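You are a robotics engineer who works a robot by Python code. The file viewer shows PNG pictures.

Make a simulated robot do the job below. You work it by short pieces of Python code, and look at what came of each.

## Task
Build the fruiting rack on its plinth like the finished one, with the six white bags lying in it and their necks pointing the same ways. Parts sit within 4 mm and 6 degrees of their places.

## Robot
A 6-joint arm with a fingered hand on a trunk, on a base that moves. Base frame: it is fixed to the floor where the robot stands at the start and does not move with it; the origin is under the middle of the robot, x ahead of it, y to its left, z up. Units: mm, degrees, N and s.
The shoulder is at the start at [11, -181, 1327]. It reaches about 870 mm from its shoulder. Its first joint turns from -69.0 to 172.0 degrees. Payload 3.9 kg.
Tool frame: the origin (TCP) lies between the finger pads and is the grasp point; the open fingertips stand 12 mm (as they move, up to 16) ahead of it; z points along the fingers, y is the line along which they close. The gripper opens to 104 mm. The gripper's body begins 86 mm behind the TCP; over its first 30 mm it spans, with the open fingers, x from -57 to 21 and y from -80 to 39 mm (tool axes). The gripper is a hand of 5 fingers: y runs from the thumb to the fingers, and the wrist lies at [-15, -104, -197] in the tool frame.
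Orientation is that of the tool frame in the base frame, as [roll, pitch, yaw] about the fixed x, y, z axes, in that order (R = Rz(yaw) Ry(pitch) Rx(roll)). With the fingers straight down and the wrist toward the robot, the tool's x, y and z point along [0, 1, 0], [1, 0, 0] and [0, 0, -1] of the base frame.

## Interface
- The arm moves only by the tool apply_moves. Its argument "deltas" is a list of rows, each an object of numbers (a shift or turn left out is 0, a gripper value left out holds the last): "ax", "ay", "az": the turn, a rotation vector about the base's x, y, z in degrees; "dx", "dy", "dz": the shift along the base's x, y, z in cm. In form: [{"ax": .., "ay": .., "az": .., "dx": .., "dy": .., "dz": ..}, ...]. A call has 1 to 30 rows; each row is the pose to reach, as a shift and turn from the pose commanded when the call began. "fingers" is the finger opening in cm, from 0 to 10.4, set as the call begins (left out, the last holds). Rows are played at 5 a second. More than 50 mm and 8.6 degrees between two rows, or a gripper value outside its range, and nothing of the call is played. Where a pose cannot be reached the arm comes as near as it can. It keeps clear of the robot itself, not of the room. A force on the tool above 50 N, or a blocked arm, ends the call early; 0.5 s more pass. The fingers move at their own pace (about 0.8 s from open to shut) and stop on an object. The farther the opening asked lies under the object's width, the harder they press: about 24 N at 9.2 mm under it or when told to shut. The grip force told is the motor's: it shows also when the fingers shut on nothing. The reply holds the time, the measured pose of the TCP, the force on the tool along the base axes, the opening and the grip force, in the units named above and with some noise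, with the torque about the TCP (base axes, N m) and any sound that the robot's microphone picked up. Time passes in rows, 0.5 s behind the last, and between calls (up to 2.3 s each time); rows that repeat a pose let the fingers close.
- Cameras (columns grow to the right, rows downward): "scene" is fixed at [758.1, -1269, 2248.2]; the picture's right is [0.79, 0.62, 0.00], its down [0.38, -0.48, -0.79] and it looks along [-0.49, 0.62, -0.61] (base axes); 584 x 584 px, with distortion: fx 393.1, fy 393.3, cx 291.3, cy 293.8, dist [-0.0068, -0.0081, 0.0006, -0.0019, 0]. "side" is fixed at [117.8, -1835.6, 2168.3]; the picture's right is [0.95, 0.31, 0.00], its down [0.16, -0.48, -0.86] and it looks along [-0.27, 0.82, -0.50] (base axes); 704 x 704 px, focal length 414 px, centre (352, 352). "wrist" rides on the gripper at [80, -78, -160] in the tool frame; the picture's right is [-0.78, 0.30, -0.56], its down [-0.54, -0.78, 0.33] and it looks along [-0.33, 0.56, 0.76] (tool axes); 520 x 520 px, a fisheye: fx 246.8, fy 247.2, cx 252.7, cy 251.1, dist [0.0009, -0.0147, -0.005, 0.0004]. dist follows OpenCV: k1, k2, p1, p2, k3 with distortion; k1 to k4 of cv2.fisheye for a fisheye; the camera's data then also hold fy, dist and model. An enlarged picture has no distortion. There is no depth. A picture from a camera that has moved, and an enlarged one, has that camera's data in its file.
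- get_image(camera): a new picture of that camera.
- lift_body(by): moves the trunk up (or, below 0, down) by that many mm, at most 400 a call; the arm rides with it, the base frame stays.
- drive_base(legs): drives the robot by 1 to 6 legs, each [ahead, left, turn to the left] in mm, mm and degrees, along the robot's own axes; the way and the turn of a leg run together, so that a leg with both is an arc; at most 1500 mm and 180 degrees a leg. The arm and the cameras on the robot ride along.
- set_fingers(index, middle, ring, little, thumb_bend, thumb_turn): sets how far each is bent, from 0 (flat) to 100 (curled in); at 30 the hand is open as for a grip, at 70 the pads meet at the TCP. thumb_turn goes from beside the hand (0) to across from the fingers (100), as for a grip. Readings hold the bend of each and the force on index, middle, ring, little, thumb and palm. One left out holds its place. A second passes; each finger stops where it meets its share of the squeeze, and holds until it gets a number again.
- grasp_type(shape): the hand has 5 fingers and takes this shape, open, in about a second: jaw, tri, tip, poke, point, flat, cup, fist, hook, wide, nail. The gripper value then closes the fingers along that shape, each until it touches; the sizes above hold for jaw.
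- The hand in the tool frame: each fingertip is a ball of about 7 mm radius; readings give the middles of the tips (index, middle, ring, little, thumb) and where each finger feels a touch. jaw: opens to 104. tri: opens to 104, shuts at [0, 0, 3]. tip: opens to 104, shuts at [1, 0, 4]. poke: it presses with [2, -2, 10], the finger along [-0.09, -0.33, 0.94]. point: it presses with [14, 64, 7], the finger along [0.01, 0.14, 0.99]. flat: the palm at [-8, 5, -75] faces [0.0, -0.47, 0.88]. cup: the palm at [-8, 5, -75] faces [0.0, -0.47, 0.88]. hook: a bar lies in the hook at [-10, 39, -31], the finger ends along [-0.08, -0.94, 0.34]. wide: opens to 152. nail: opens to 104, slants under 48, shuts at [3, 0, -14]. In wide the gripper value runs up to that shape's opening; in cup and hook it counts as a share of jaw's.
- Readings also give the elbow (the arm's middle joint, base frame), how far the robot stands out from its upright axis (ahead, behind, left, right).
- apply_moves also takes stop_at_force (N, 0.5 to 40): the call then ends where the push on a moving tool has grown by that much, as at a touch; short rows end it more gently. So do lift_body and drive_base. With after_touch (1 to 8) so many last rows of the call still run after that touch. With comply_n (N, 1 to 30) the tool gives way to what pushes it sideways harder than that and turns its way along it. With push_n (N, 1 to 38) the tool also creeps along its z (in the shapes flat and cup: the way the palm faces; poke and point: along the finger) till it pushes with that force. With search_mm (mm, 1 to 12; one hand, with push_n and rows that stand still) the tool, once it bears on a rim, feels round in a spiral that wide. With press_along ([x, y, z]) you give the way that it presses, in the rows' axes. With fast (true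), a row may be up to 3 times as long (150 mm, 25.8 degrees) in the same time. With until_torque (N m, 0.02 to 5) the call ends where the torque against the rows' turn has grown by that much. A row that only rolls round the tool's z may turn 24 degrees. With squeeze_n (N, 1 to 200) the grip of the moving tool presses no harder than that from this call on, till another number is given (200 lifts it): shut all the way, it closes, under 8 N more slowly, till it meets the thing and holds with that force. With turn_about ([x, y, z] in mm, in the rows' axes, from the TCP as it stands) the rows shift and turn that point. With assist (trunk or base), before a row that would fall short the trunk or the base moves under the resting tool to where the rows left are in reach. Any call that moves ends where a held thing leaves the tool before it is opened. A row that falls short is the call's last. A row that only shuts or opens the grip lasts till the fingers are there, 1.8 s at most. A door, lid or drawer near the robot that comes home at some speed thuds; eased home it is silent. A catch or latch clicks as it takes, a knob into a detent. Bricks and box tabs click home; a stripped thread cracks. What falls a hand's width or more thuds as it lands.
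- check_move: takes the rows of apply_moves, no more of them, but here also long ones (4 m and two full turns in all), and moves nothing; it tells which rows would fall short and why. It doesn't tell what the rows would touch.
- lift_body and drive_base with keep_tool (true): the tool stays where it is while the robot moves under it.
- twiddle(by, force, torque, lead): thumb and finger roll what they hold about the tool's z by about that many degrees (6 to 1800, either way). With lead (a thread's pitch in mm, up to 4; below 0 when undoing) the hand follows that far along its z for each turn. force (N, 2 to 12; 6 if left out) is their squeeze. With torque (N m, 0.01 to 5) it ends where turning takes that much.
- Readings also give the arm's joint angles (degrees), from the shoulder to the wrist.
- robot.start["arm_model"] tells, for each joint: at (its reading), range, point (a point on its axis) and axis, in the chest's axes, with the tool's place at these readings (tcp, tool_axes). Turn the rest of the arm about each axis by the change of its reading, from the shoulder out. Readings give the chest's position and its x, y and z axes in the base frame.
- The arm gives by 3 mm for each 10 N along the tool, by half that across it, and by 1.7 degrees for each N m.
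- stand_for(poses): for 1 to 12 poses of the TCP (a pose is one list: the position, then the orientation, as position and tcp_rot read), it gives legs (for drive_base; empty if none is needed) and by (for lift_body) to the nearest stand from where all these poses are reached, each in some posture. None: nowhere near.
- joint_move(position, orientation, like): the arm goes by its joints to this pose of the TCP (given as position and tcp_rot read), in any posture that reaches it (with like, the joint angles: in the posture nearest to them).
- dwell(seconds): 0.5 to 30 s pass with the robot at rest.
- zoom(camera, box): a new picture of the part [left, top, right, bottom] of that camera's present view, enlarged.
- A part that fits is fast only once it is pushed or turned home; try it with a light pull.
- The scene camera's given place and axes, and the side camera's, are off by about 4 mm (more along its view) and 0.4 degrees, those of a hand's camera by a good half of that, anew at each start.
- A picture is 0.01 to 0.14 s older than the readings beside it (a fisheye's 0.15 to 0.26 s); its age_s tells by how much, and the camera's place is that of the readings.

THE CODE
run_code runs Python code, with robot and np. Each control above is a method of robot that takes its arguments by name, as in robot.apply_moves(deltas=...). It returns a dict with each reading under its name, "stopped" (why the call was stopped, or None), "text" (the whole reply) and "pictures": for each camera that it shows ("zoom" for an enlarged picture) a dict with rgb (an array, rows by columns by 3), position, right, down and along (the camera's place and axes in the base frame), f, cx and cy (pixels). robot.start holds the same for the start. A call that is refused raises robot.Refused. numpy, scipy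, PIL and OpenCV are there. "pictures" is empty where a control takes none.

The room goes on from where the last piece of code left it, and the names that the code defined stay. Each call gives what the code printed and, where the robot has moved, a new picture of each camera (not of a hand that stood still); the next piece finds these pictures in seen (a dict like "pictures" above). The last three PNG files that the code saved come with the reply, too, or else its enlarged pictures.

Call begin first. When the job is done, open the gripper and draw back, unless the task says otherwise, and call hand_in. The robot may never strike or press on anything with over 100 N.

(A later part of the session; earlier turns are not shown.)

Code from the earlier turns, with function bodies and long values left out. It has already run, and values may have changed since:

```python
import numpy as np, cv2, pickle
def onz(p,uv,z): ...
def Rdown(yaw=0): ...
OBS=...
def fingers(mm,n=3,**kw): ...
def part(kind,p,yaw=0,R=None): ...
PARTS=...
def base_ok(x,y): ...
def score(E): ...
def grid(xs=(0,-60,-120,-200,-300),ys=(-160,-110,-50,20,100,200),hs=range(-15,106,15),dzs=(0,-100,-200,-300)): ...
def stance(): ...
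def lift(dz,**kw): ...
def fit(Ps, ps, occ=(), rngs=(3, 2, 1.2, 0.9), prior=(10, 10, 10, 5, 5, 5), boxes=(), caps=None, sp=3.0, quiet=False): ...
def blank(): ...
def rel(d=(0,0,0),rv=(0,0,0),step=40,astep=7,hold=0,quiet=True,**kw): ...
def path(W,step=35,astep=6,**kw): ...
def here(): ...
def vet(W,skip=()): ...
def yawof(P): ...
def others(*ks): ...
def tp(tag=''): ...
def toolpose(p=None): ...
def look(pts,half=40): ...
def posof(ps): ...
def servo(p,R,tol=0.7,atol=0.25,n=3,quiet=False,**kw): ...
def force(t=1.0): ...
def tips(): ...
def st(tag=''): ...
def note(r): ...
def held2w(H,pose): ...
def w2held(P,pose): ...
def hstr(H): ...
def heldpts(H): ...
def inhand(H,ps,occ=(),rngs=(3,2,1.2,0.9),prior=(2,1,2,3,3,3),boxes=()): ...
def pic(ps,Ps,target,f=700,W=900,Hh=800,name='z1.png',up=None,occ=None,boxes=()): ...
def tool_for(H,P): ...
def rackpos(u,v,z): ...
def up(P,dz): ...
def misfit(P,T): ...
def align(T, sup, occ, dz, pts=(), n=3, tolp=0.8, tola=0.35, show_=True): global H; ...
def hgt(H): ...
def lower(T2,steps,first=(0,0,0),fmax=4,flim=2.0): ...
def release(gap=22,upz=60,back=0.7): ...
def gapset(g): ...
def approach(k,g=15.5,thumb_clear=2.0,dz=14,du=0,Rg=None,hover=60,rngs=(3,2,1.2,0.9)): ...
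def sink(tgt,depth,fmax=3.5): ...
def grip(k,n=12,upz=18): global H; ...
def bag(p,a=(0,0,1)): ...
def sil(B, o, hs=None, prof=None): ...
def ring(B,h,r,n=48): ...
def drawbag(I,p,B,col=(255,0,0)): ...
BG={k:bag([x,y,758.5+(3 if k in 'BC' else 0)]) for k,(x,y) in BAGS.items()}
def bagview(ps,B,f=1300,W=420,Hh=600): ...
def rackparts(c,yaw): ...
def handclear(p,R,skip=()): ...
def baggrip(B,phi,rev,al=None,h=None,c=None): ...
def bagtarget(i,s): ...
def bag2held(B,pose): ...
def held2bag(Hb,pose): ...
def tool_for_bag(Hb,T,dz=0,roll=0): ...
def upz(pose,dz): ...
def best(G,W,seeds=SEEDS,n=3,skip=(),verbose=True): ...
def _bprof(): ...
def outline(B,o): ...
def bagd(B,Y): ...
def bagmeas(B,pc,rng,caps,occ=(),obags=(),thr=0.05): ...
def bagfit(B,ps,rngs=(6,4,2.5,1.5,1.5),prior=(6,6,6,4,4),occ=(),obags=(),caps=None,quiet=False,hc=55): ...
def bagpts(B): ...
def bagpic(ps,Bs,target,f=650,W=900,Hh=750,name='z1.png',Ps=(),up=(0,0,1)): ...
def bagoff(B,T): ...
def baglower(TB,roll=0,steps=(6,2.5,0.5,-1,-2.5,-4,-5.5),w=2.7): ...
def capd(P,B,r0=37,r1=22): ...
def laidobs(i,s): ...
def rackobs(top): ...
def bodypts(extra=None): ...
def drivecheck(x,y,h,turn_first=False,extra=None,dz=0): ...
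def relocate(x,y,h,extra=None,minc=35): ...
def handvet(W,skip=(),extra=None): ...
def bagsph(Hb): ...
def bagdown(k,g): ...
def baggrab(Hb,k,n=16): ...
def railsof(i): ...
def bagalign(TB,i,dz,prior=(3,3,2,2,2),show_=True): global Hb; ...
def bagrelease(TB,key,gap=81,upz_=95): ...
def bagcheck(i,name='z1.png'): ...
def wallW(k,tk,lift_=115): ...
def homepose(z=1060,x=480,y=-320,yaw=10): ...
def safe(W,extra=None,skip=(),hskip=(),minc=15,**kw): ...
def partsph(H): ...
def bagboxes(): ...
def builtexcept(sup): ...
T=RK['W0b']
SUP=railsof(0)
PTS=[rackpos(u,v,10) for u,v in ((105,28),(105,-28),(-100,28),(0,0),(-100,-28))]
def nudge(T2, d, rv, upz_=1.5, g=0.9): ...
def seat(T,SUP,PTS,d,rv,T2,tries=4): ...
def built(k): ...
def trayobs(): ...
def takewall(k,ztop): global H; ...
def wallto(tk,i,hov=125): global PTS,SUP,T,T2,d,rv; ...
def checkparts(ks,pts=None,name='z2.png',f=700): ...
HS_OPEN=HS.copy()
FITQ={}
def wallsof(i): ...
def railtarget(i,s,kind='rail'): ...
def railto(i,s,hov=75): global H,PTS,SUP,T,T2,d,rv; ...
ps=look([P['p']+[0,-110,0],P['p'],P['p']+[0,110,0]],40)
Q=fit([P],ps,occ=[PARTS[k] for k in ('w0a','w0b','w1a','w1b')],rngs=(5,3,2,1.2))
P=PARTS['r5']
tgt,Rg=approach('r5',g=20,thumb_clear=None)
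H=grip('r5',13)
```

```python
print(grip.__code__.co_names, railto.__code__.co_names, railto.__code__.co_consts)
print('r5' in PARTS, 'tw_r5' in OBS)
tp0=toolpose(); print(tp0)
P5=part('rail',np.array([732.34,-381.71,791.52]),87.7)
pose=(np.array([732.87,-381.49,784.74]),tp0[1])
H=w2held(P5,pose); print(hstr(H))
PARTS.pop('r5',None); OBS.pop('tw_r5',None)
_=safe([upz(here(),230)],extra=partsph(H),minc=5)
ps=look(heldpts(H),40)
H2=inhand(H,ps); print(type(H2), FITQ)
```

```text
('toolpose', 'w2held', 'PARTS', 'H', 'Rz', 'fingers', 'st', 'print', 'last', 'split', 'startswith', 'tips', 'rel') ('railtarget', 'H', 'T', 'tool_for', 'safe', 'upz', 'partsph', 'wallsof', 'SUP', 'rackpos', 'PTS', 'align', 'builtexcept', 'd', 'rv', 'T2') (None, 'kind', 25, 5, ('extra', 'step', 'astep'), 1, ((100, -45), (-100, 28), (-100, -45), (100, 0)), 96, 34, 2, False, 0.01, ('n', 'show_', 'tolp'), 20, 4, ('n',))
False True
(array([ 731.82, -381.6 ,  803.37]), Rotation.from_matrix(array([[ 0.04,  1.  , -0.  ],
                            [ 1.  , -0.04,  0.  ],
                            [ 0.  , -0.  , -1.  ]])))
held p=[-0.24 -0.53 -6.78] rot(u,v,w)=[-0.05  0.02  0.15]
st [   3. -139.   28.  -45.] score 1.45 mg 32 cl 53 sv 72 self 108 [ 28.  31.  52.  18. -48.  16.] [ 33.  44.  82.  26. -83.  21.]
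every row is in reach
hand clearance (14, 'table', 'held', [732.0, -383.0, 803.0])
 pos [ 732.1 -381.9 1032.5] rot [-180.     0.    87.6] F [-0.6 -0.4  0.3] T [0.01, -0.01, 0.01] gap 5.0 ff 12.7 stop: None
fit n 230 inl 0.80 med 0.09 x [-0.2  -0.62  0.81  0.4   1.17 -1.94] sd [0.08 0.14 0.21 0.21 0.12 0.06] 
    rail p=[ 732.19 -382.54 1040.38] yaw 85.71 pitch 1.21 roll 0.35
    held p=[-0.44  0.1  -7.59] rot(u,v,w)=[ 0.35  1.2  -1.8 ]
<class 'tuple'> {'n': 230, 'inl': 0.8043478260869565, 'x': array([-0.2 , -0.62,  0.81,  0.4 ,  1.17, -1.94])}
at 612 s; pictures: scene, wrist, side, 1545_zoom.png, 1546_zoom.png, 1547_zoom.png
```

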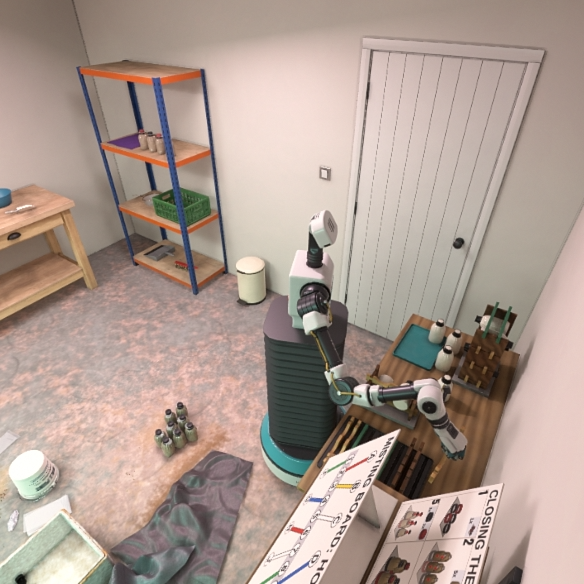

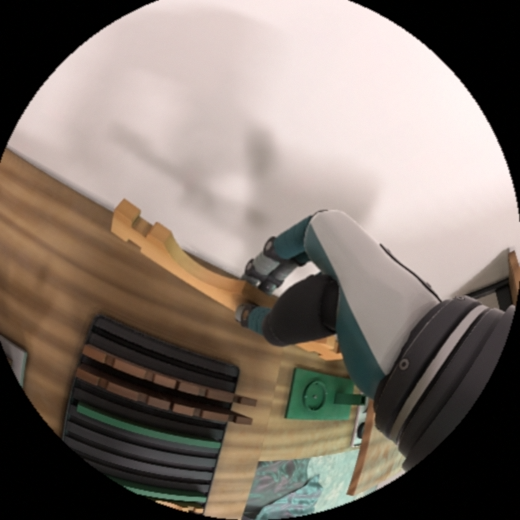

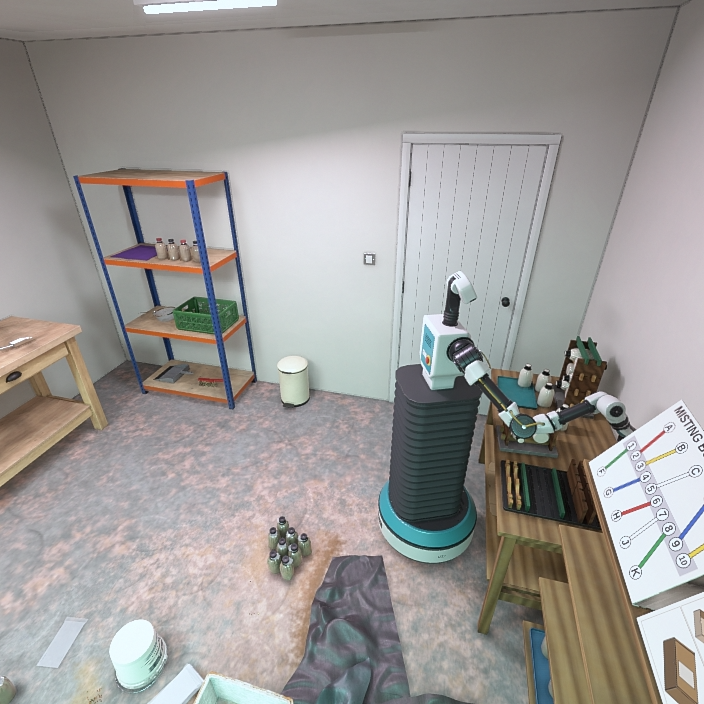

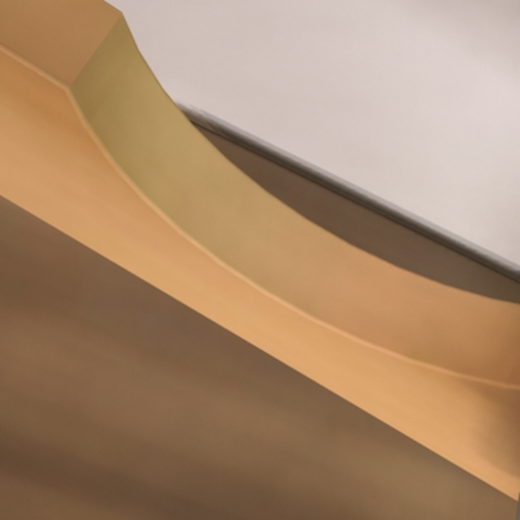

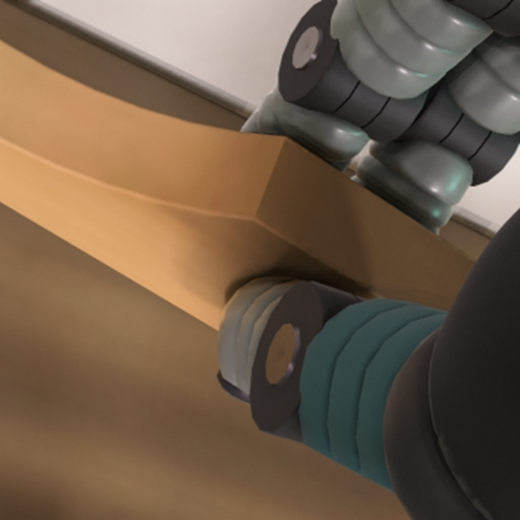

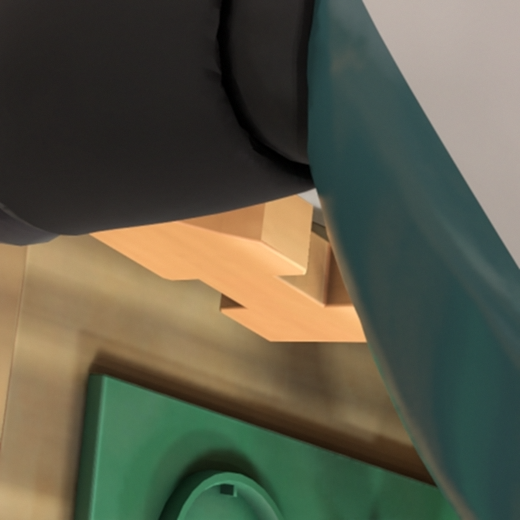

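```python
print([ (type(x), list(x.keys()) if isinstance(x,dict) else None) for x in H2])
H=H2[0]; print(hstr(H))
_=safe([(np.array([640,-300,1050.]),Rdown(20))],extra=partsph(H))
relocate(-105,-40,30,extra=partsph(H)); print(stance())
Tt=railtarget(1,1); pl=tool_for(H,Tt)
_=vet([upz(pl,130),upz(pl,75),pl],skip=('rack','W0a','W0b','R1a','laid0-1','laid0+1'))
```

```text
[(<class 'dict'>, ['kind', 'p', 'R']), (<class 'dict'>, ['kind', 'p', 'R'])]
held p=[-0.44  0.1  -7.59] rot(u,v,w)=[ 0.35  1.2  -1.8 ]
st [   3. -139.   28.  -45.] score 1.17 mg 30 cl 183 sv 58 self 149 [ 33.  43.  82.  26. -83.  21.] [ 18.  52. 110.  44. -85.  22.]
every row is in reach
hand clearance (102, 'wall', 12, [732.0, -382.0, 1033.0])
 pos [ 639.5 -301.  1049.6] rot [-179.9   -0.1  109.8] F [ 0.  0. -1.] T [-0.02, -0.03, 0.0] gap 3.2 ff 13.1 stop: None
drive clearance (99, 'R1a') True tool ends at [ 537.02 -178.77 1049.6 ]
drive [-110.8, -34.5, 30.4] pos [ 537.  -174.7 1048.4] rot [-180.    -0.1  112.2] F [ 0.1  0.2 -0.8] T [-0.01, 0.02, 0.01] gap 3.6 ff 13.0 stop: None
[-110.8  -34.5   30.4  -45.8]
st [-111.  -34.   30.  -46.] score 0.98 mg 15 cl 198 sv 49 self 122 [ 18.  53. 109.  45. -84.  22.] [ 15.  38. 100.  74. -93. -54.]
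every row is in reach
at 616 s; pictures: scene, wrist, side
```

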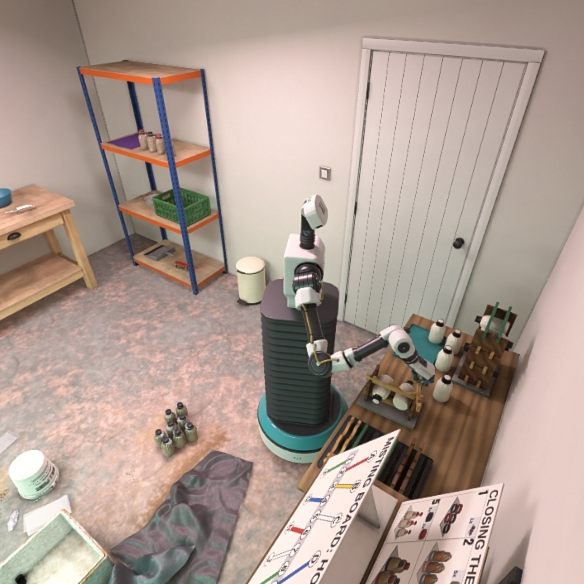

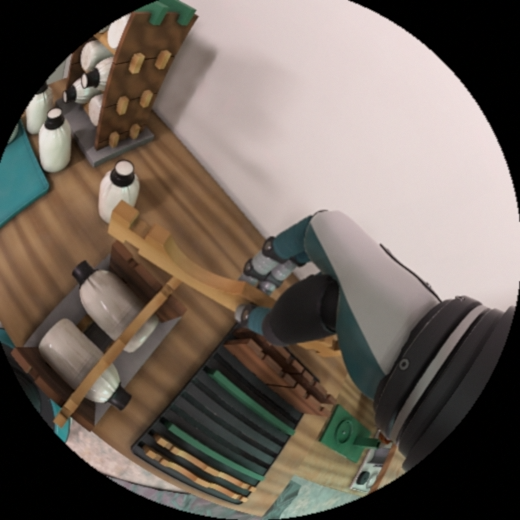

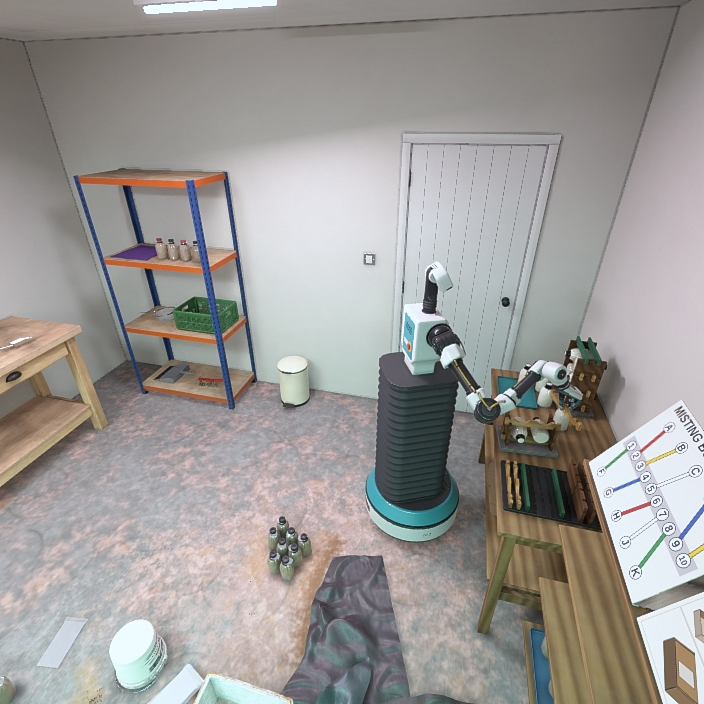

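```python
H,_P=inhand(H,look(heldpts(H),40)); st()
railto(1,1)
```

```text
fit n 227 inl 0.75 med 0.11 x [-0.13  0.07 -0.29  0.24 -1.84  1.72] sd [0.08 0.18 0.33 0.22 0.21 0.09] 
    rail p=[ 536.8  -175.   1056.36] yaw 112.07 pitch -0.77 roll 0.61
    held p=[-0.57  0.02 -7.3 ] rot(u,v,w)=[ 0.58 -0.65 -0.08]
 p [ 536.56 -174.46 1049.07] F [ 0.36  0.21 -0.29] T [0.02, 0.03, 0.02] ff [7.1, 6.4, 0.0, 0.0, 13.3, 0.1] gap 3.6 tips [[9.4, 11.0, 4.5], [-9.1, 10.4, 4.1], [0.3, -10.6, 4.3]] 
st [-111.  -34.   30.  -46.] score 1.02 mg 22 cl 172 sv 51 self 144 [ 18.  53. 109.  45. -84.  22.] [ 18.  46. 109.  81. -93. -44.]
every row is in reach
hand clearance (48, 'R1a', 'held', [439.0, -95.0, 993.0])
 pos [427.3 -84.2 987. ] rot [ 179.4    0.6 -172.1] F [ 0.9 -0.5 -1.1] T [0.0, 0.06, 0.02] gap 3.6 ff 13.2 stop: None
0 held p=[-0.55  0.04 -7.29] rot(u,v,w)=[ 0.7  -0.64 -0.12] | support moved [ 0.59 -1.44  0.65] | off (along,across,up) [-0.95 -0.4  75.93] rot [ 0.16 -0.24 -0.1 ]
1 held p=[-0.52  0.31 -7.07] rot(u,v,w)=[ 0.99 -0.69 -0.08] | support moved [ 0.7  -0.99  0.36] | off (along,across,up) [ 1.2   0.25 32.88] rot [ 0.07  0.04 -0.05]
0 held p=[-0.5   0.36 -7.  ] rot(u,v,w)=[ 1.03 -0.69 -0.08] | support moved [ 0.69 -0.95  0.33] | off (along,across,up) [ 1.21  0.33 32.83] rot [ 0.12  0.04 -0.06]
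1 held p=[-0.3   0.48 -6.38] rot(u,v,w)=[ 1.01 -0.99  1.09] | support moved [ 0.7  -0.35  1.19] | off (along,across,up) [ 0.25 -1.55 19.91] rot [ 0.11 -0.28  1.05]
2 held p=[-0.32  0.24 -6.78] rot(u,v,w)=[ 0.69 -0.9   0.87] | support moved [ 0.08 -0.67  1.61] | off (along,across,up) [-0.94 -0.17 20.06] rot [-0.5   0.19  0.36]
3 held p=[-0.06  0.11 -7.29] rot(u,v,w)=[ 1.01 -0.77 -0.11] | support moved [ 0.39 -1.31  1.08] | off (along,across,up) [ 0.33  0.36 19.62] rot [ 0.47  0.12 -1.09]
at 629 s; pictures: scene, wrist, side, z1.png
```

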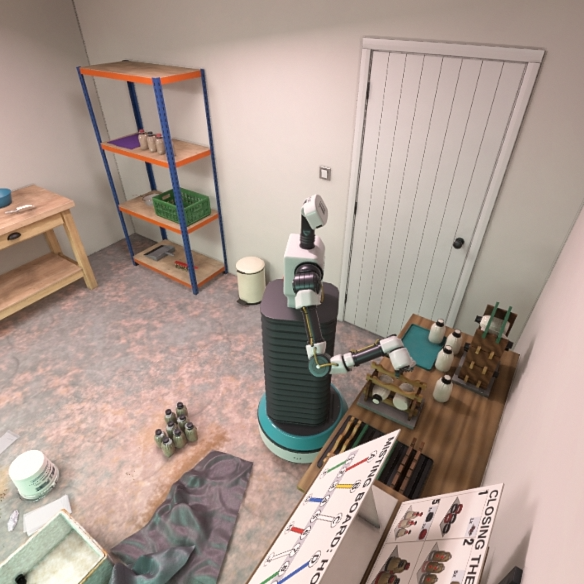

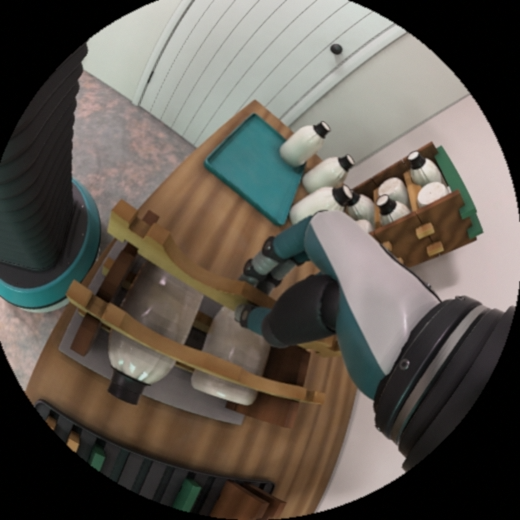

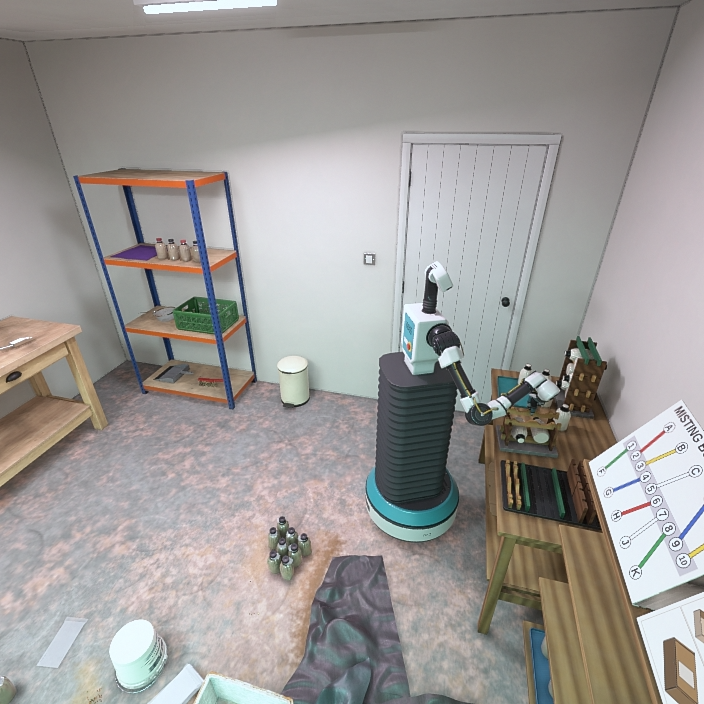

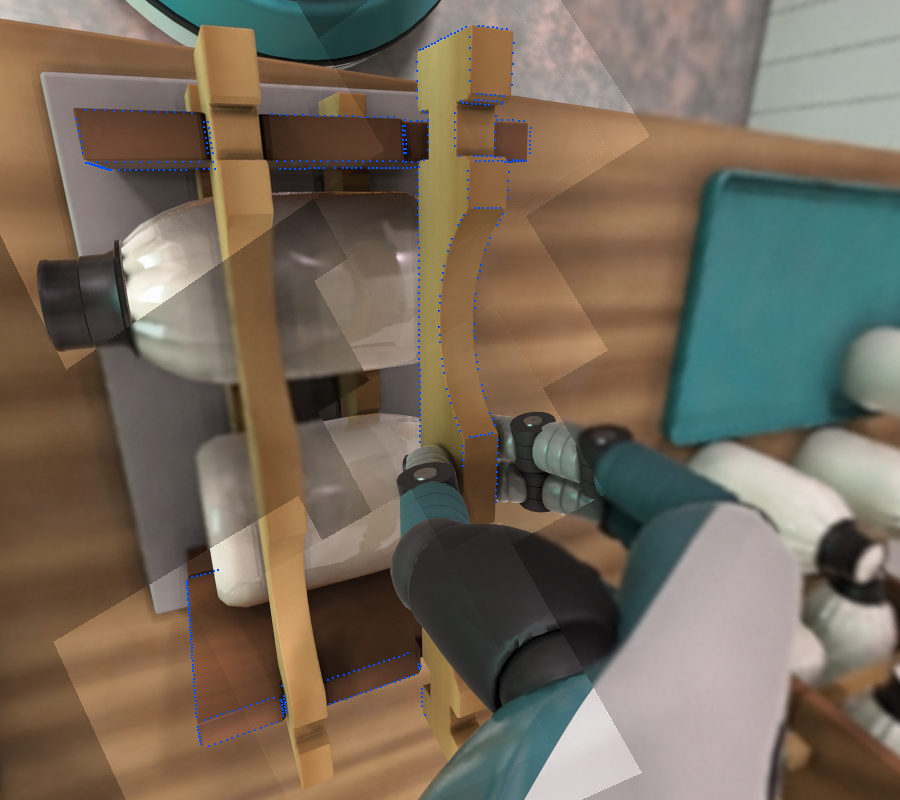

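```python
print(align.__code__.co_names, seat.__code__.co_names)
res_=align(T,SUP,builtexcept(SUP),19,pts=PTS,n=3,show_=False)
print(len(res_))
d,rv,T2=res_[-3:]
print(d,rv)
```

```text
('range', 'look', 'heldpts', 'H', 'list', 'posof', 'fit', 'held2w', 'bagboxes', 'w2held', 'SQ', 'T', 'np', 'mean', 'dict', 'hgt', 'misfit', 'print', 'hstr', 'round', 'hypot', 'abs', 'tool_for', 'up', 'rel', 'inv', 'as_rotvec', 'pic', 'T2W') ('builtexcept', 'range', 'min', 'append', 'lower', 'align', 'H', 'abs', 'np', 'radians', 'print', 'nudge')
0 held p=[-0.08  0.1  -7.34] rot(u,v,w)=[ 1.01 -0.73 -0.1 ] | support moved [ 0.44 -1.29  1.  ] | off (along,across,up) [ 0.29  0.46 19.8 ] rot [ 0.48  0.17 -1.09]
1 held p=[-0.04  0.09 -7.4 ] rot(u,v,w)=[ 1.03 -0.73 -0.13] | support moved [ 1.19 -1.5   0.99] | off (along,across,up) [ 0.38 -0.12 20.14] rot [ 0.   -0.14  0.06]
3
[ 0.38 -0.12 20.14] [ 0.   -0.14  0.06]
at 631 s; pictures: scene, wrist, side, 1646_zoom.png, 1647_zoom.png, 1648_zoom.png
```

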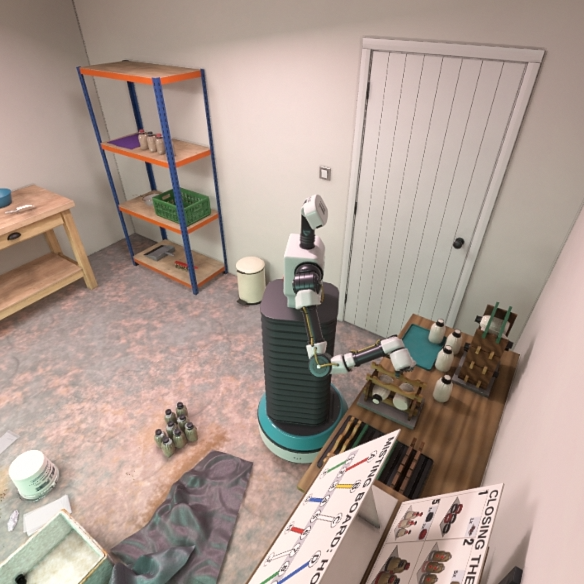

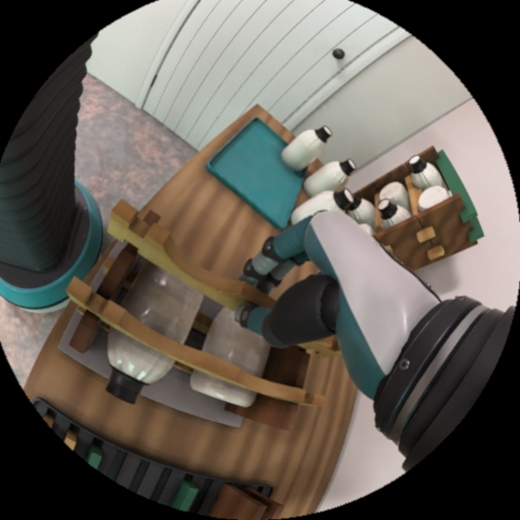

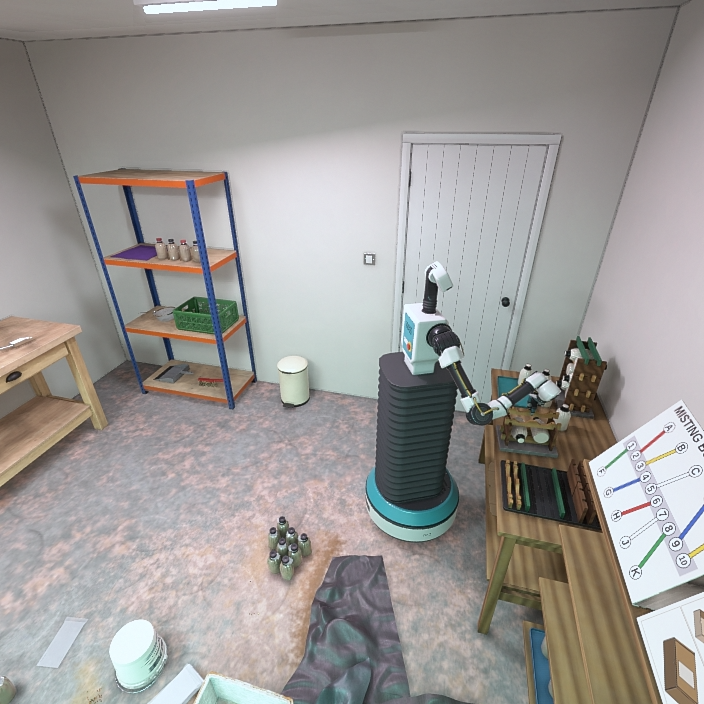

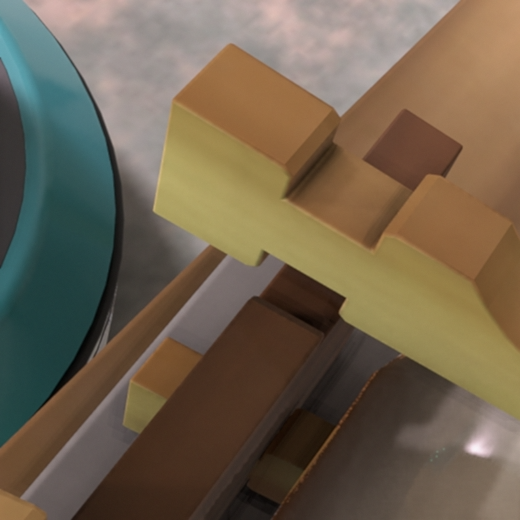

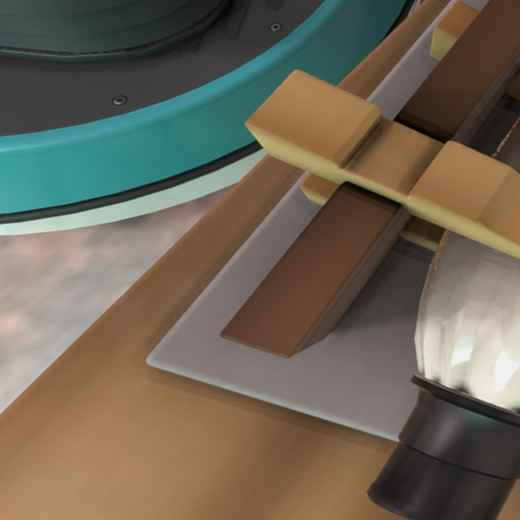

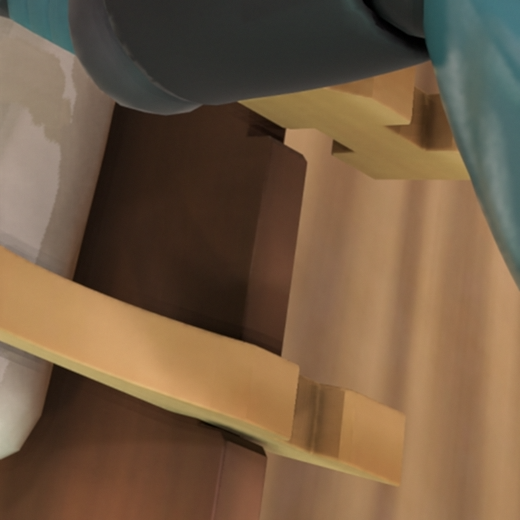

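```python
ok,d,rv,T2=seat(T,SUP,PTS,d,rv,T2)
if ok:
    release(22,90); built('R1b')
    Qs=checkparts(['R1a','R1b','W0a','W0b'])
```

```text
off [ 2.12 -0.09 15.02] F [-0.02  0.3  -0.33] T [0.01, 0.01, -0.02] [6.7, 6.4, 13.1] 
off [ 0.55  0.06 11.51] F [ 0.34  0.08 -0.37] T [-0.05, 0.0, -0.01] [6.1, 7.0, 13.1] 
off [ 0.57 -1.77  7.92] F [ 0.02  0.1  -0.34] T [-0.01, 0.0, 0.02] [6.1, 7.1, 13.1] 
off [ 1.6  -1.25  4.5 ] F [ 0.04  0.1  -0.28] T [-0.02, -0.03, 0.03] [5.9, 7.2, 13.3] 
off [ 0.73 -1.46  2.85] F [ 0.06  0.06 -0.48] T [-0.03, -0.03, 0.02] [6.1, 7.6, 13.9] 
off [ 0.6  -0.17 -0.16] F [-0.02 -0.03 -0.19] T [0.0, 0.02, 0.04] [6.3, 7.4, 13.9] 
off [-0.13 -0.8  -1.16] F [-0.3  -0.07  0.18] T [-0.02, -0.03, 0.02] [6.5, 7.7, 14.0] 
off [ 0.18 -0.64 -1.44] F [0.58 0.59 3.04] T [-0.01, 0.02, 0.03] [6.8, 7.9, 14.3] 
0 held p=[ 0.08 -0.28 -7.9 ] rot(u,v,w)=[-0.13 -0.47 -0.34] | support moved [ 0.81 -0.47  0.69] | off (along,across,up) [-0.11  0.1  -0.63] rot [-1.17  0.2  -0.11]
SEATED
open p [426.08 -84.75 909.38] F [-0.06  0.14  0.6 ] T [-0.01, 0.02, -0.02] ff [0.0, 0.0, 0.0, 0.1, 0.0, 0.1] gap 23.0 tips [[9.5, 18.1, 4.1], [-8.9, 18.5, 4.8], [0.3, -18.8, 3.6]] 
R1a off [0.4  0.64 0.12] [-0.14  0.06  0.15]
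R1b off [ 0.33  1.06 -0.29] [-0.72 -0.51  0.1 ]
W0a off [-0.38  0.31 -0.77] [-0.18  0.12  0.33]
W0b off [-0.59  0.41 -0.01] [ 0.14 -0.11 -0.2 ]
at 651 s; pictures: scene, wrist, side, z1.png, z2.png
```

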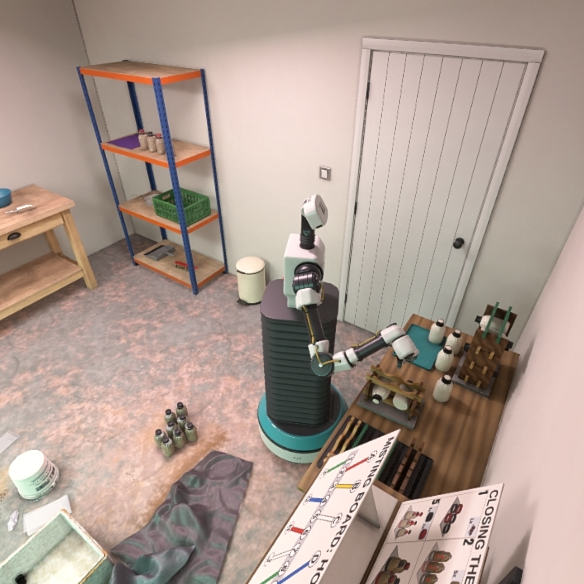

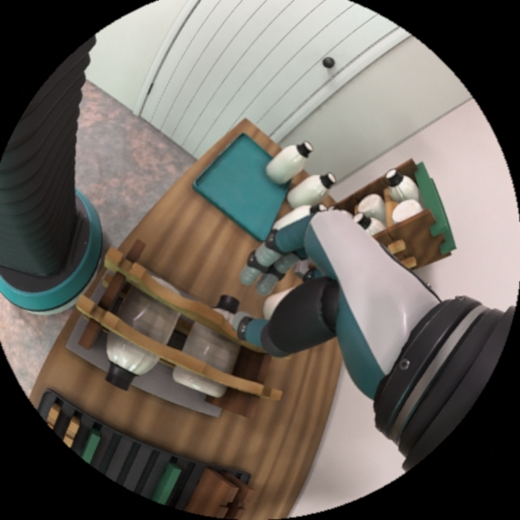

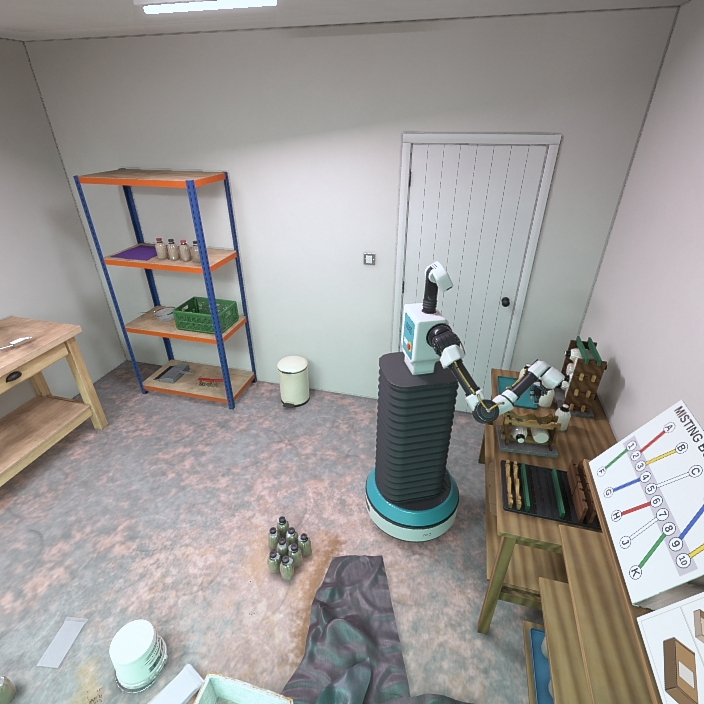

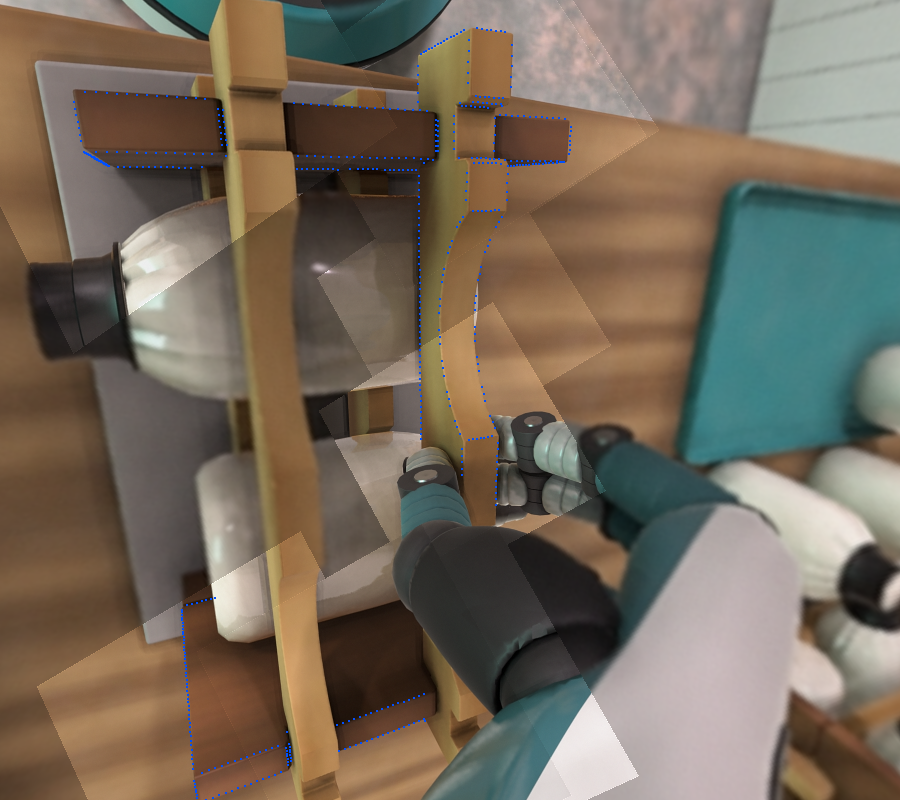

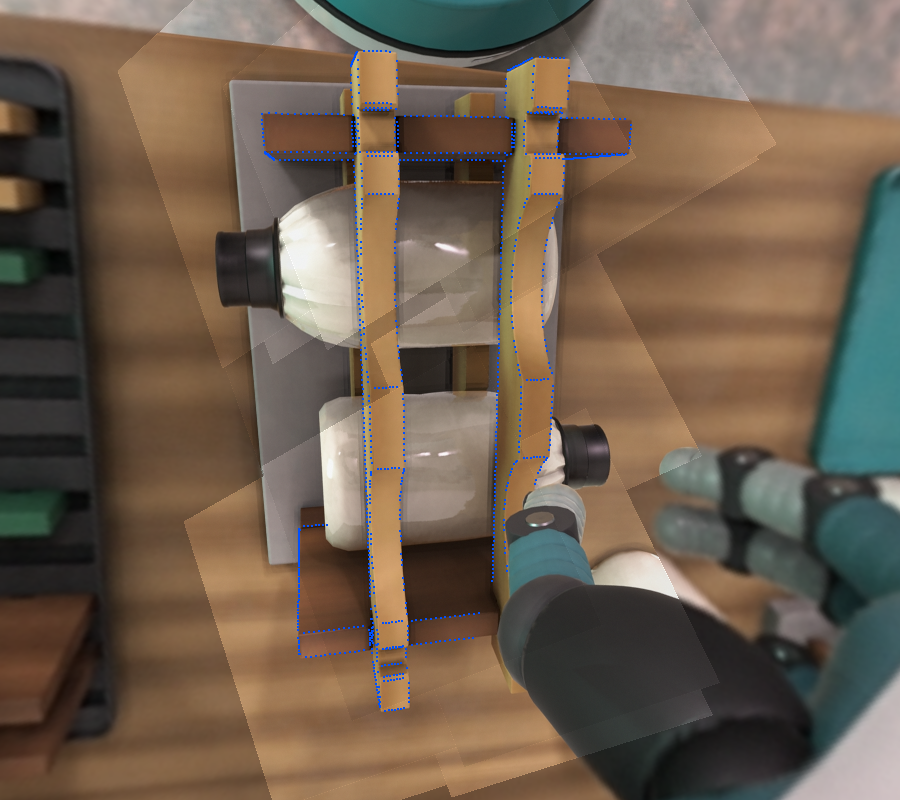

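```python
HS=HS_OPEN
for k in BG: print(k,BG[k])
print({k:(v if not isinstance(v,dict) else v) for k,v in OBS.items()})
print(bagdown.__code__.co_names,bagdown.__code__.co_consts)
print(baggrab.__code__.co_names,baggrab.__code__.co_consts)
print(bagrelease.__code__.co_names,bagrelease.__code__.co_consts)
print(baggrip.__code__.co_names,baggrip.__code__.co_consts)
TB=bagtarget(1,-1); print(TB, bagtarget(1,1))
for phi in (-30,-20,-10,0,10):
    g=baggrip(BG['C'],phi,0,al=15,h=63)
    Hb=bag2held(BG['C'],g); pl=tool_for_bag(Hb,TB)
    print(phi,g[0],g[1].as_euler('xyz',degrees=True).round(0),handclear(g[0],g[1],skip=('bagC',)),pl[0],pl[1].as_euler('xyz',degrees=True).round(0))
```

```text
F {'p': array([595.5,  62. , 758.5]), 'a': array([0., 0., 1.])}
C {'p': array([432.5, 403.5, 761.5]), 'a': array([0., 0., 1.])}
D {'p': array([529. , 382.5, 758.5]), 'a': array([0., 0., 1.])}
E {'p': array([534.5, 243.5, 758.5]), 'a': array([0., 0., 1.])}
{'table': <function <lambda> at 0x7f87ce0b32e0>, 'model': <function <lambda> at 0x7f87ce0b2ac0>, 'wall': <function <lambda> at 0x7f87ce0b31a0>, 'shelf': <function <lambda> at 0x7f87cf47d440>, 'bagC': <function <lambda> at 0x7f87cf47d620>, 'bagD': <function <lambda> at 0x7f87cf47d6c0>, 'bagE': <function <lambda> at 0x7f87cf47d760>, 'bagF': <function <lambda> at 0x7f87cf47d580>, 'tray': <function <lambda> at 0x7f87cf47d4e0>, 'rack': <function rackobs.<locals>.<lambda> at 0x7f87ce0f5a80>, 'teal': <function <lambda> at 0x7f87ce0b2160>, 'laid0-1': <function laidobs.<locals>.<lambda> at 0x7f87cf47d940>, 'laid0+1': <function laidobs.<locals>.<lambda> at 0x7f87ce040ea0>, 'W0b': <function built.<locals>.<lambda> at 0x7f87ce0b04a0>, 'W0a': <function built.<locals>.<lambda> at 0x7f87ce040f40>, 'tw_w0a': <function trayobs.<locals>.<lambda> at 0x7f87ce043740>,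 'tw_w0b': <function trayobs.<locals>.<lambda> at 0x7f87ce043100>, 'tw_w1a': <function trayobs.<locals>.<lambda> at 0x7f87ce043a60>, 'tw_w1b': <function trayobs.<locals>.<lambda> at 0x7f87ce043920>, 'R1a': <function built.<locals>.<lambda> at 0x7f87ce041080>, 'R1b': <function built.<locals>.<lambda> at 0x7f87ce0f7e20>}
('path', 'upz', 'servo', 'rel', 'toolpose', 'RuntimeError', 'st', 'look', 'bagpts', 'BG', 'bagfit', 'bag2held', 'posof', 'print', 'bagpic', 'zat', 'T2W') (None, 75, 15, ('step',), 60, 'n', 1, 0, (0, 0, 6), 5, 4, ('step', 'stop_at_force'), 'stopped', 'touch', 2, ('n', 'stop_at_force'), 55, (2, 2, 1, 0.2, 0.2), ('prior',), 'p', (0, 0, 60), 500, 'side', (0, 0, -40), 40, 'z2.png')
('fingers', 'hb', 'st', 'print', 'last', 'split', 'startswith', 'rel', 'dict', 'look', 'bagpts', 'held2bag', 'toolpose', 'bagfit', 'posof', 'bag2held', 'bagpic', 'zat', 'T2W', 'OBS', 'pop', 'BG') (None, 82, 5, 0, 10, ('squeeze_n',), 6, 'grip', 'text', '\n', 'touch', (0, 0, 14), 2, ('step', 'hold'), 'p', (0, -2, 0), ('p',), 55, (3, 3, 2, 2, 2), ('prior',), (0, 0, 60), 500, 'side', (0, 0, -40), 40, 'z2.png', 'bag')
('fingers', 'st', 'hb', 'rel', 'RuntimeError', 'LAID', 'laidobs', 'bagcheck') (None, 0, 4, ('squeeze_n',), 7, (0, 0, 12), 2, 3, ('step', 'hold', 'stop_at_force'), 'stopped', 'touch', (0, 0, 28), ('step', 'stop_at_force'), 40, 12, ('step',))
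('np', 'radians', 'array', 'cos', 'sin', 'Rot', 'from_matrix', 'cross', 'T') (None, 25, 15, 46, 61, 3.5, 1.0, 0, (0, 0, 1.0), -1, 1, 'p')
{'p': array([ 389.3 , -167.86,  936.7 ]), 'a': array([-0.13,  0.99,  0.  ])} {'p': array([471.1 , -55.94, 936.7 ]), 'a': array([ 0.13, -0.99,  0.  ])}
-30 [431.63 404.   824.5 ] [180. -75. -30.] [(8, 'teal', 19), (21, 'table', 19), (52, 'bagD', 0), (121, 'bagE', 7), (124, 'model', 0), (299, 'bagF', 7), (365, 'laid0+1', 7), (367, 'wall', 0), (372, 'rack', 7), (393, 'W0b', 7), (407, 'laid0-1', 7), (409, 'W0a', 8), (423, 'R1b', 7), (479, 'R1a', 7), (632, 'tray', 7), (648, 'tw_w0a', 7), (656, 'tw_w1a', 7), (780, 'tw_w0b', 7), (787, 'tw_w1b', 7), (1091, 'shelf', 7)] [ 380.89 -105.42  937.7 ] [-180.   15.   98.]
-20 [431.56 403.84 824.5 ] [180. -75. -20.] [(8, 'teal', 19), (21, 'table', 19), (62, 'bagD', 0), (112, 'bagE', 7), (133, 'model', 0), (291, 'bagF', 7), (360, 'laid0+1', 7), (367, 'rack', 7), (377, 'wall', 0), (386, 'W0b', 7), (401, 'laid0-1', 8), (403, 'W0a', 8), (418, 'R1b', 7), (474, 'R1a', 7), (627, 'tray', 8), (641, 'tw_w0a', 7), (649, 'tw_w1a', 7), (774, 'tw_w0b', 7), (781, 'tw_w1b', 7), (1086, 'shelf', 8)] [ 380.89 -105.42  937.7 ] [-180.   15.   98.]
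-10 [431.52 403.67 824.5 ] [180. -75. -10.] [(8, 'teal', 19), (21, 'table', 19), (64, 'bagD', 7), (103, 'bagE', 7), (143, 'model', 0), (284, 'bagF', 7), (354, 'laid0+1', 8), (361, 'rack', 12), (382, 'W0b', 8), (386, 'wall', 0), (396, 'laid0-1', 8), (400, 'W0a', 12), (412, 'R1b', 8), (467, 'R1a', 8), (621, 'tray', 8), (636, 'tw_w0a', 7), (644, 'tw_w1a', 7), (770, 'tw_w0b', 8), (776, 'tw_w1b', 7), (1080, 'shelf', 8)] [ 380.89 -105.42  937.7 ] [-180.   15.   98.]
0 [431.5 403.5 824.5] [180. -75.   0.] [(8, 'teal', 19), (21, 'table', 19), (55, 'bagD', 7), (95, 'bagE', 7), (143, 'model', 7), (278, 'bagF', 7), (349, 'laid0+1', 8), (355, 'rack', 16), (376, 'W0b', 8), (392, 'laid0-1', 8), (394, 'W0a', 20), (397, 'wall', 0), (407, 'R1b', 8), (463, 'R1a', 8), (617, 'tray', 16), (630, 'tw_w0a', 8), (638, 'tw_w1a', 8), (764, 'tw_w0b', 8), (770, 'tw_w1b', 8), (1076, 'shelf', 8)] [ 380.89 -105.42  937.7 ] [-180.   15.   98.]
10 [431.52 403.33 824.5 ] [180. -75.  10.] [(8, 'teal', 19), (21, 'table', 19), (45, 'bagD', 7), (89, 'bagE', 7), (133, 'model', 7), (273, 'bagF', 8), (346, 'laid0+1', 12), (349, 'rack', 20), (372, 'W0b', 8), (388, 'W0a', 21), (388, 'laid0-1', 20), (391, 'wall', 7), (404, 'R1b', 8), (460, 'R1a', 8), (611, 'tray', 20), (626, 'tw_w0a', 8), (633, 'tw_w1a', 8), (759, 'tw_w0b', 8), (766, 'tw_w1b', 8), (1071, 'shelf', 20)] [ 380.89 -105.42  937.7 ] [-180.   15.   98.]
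at 651 s; pictures: none, as the robot has not moved
```

```python
print(np.array(HS_OPEN).round(0))
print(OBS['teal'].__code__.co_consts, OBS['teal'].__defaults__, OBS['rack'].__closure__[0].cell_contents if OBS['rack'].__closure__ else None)
g=baggrip(BG['C'],-10,0,al=15,h=63)
Hb=bag2held(BG['C'],g); pl=tool_for_bag(Hb,TB)
W=[upz(g,170),g,upz(g,260),upz(pl,140),pl]
E=best(grid(xs=(-120,-200,-280,-360),ys=(100,200,300,400),hs=range(0,76,15),dzs=(-140,-200,-255,-300)),W,seeds=[[40,15,0,90,-10,-50,100]],n=6,skip=('bagC',))
```

```text
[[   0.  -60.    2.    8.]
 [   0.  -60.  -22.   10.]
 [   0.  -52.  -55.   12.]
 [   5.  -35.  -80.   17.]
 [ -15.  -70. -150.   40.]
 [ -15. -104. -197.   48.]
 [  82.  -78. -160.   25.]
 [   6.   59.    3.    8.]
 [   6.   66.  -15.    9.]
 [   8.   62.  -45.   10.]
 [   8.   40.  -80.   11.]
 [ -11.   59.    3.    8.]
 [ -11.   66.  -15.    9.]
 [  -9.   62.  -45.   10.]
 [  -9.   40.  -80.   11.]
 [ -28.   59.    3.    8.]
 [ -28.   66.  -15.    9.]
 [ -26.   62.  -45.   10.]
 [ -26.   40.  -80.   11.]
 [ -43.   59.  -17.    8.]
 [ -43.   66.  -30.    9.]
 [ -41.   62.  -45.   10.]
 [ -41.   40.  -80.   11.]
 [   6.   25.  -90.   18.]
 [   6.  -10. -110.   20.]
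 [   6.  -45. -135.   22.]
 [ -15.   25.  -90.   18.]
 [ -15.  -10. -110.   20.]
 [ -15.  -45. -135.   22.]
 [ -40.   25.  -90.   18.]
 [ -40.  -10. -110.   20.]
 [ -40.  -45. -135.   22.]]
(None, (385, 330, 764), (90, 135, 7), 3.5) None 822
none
at 651 s; pictures: none, as the robot has not moved
```

```python
import time
t0=time.time()
SN=[[40,15,0,90,-10,-50,100]]
Wp=[upz(g,170),g]
Ep=best(grid(xs=(-120,-200,-280,-360,-440),ys=(200,300,400,500,600),hs=range(-15,76,15),dzs=(-140,-200,-255,-300,-350)),Wp,seeds=SN,n=8,skip=('bagC',))
print(time.time()-t0)
Wq=[upz(pl,140),pl]
Eq=best(grid(xs=(-120,-200,-280,-360),ys=(-100,0,100,200,300),hs=range(-15,76,15),dzs=(0,-70,-140,-200,-255)),Wq,seeds=SN,n=8,skip=('bagC',))
print(time.time()-t0)
```

```text
st [-440.  600.   30. -350.] score 1.20 mg 21 cl 42 sv 98 self 146 [ 76.  25.  66. -50. -78. 130.] [ 58.  25.  63. -52. -72. 151.]
st [-360.  600.   15. -300.] score 1.20 mg 20 cl 42 sv 102 self 88 [ 66.   2.  74. -62. -76. 129.] [ 51.   2.  66. -69. -66. 152.]
st [-440.  500.   30. -350.] score 1.20 mg 18 cl 42 sv 92 self 145 [ 81.  13.  58. -62. -80. 135.] [ 65.  13.  55. -64. -74. 154.]
st [-360.  500.   30. -300.] score 1.20 mg 18 cl 42 sv 114 self 88 [ 63.  11.  79. -62. -86. 131.] [ 47.  10.  72. -65. -79. 154.]
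st [-360.  600.   30. -300.] score 1.20 mg 19 cl 42 sv 116 self 102 [ 56.  26.  88. -47. -88. 130.] [ 39.  24.  80. -52. -78. 153.]
st [-360.  600.   30. -350.] score 1.20 mg 24 cl 42 sv 121 self 119 [ 65.  27.  90. -46. -91. 123.] [ 43.  26.  88. -48. -83. 145.]
st [-360.  500.   30. -350.] score 1.20 mg 26 cl 42 sv 123 self 104 [ 71.  11.  82. -62. -89. 124.] [ 52.  11.  80. -63. -82. 145.]
st [-360.  600.   15. -350.] score 1.20 mg 24 cl 42 sv 112 self 103 [ 74.   1.  77. -61. -79. 122.] [ 56.   2.  74. -65. -70. 142.]
0.7895023822784424
st [-360.  100.   30.    0.] score 1.92 mg 30 cl 124 sv 96 self 106 [ 37.  35.  80.  11. -85.   6.] [ 28.  30.  68.   6. -65.   9.]
st [-360.    0.   30.    0.] score 1.90 mg 29 cl 124 sv 102 self 78 [ 44.  21.  76.  -4. -86.   6.] [ 35.  18.  63.  -7. -66.  12.]
st [-280.  200.    0.    0.] score 1.85 mg 28 cl 124 sv 99 self 57 [ 49.   5.  72.  -2. -82. -16.] [ 41.   5.  59.  -3. -61. -14.]
st [-280.  200.   15.    0.] score 1.83 mg 27 cl 124 sv 108 self 84 [ 35.  29.  89.  13. -88.  -3.] [ 26.  24.  77.   9. -67.  -2.]
st [-360.  100.   15.  -70.] score 1.81 mg 30 cl 124 sv 90 self 96 [ 60.  12.  62.  -5. -85.  -7.] [ 49.  11.  56.  -6. -68.  -3.]
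st [-280.  300.    0.  -70.] score 1.80 mg 30 cl 124 sv 90 self 105 [ 59.  17.  65.   9. -85. -22.] [ 48.  16.  59.  10. -68. -21.]
st [-200.  300.    0.    0.] score 1.77 mg 27 cl 124 sv 116 self 68 [ 37.  23.  91.  17. -88. -15.] [ 27.  20.  79.  14. -68. -16.]
st [-360. -100.   30.    0.] score 1.72 mg 30 cl 124 sv 86 self 69 [ 51.   8.  65. -17. -84.  10.] [ 43.   7.  52. -20. -64.  18.]
1.4263224601745605
at 651 s; pictures: none, as the robot has not moved
```

```python
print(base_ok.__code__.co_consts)
p=seen['scene']
for n,uv in dict(bin=(251,303),binR=(262,300),doorL=(345,322),doorR=(392,345),shelfleg=(227,274),shelfleg2=(195,294),bottles=(190,440),bot2=(180,415)).items():
    print(n,onz(p,uv,0))
p=seen['side']
for n,uv in dict(bin=(294,405),doorL=(398,400),wall2=(330,392),shelfleg=(253,382),shelfleg2=(232,409)).items():
    print(n,onz(p,uv,0))
Ep=best(grid(xs=(-280,-320,-360,-400),ys=(350,400,450,500),hs=range(10,51,5),dzs=(-300,-330,-360,-390)),Wp,seeds=SN,n=10,skip=('bagC',))
```

```text
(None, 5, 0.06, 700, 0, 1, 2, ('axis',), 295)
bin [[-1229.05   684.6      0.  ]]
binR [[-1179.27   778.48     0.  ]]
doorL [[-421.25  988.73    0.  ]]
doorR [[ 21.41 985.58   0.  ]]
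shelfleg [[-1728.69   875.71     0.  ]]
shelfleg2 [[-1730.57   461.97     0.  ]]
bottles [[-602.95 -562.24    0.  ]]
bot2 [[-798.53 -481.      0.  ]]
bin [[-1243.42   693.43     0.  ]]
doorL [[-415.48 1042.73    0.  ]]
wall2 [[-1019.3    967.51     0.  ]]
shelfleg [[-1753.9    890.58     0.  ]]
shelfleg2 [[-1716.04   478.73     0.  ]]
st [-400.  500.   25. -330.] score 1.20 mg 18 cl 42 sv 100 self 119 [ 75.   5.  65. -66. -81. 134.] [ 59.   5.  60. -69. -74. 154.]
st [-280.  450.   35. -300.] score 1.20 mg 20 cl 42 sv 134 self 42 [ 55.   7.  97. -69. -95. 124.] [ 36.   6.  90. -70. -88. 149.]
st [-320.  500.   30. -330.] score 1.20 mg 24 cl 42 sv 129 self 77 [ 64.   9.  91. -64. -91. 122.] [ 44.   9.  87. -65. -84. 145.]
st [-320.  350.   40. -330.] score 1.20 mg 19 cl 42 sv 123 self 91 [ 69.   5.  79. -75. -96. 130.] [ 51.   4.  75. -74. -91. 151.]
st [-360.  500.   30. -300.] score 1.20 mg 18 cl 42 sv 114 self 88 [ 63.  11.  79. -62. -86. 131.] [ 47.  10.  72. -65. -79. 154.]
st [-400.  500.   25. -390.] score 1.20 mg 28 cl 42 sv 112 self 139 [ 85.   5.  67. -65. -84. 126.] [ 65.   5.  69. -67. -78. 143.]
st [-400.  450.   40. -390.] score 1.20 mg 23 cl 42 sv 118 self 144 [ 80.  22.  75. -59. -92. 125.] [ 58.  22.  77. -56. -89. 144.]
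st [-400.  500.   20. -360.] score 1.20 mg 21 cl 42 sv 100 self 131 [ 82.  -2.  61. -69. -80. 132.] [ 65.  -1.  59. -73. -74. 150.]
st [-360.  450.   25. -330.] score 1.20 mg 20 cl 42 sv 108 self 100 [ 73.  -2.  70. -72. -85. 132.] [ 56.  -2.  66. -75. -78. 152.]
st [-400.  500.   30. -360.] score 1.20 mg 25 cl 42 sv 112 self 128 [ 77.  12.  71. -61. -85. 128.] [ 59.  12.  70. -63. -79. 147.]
at 651 s; pictures: none, as the robot has not moved
```

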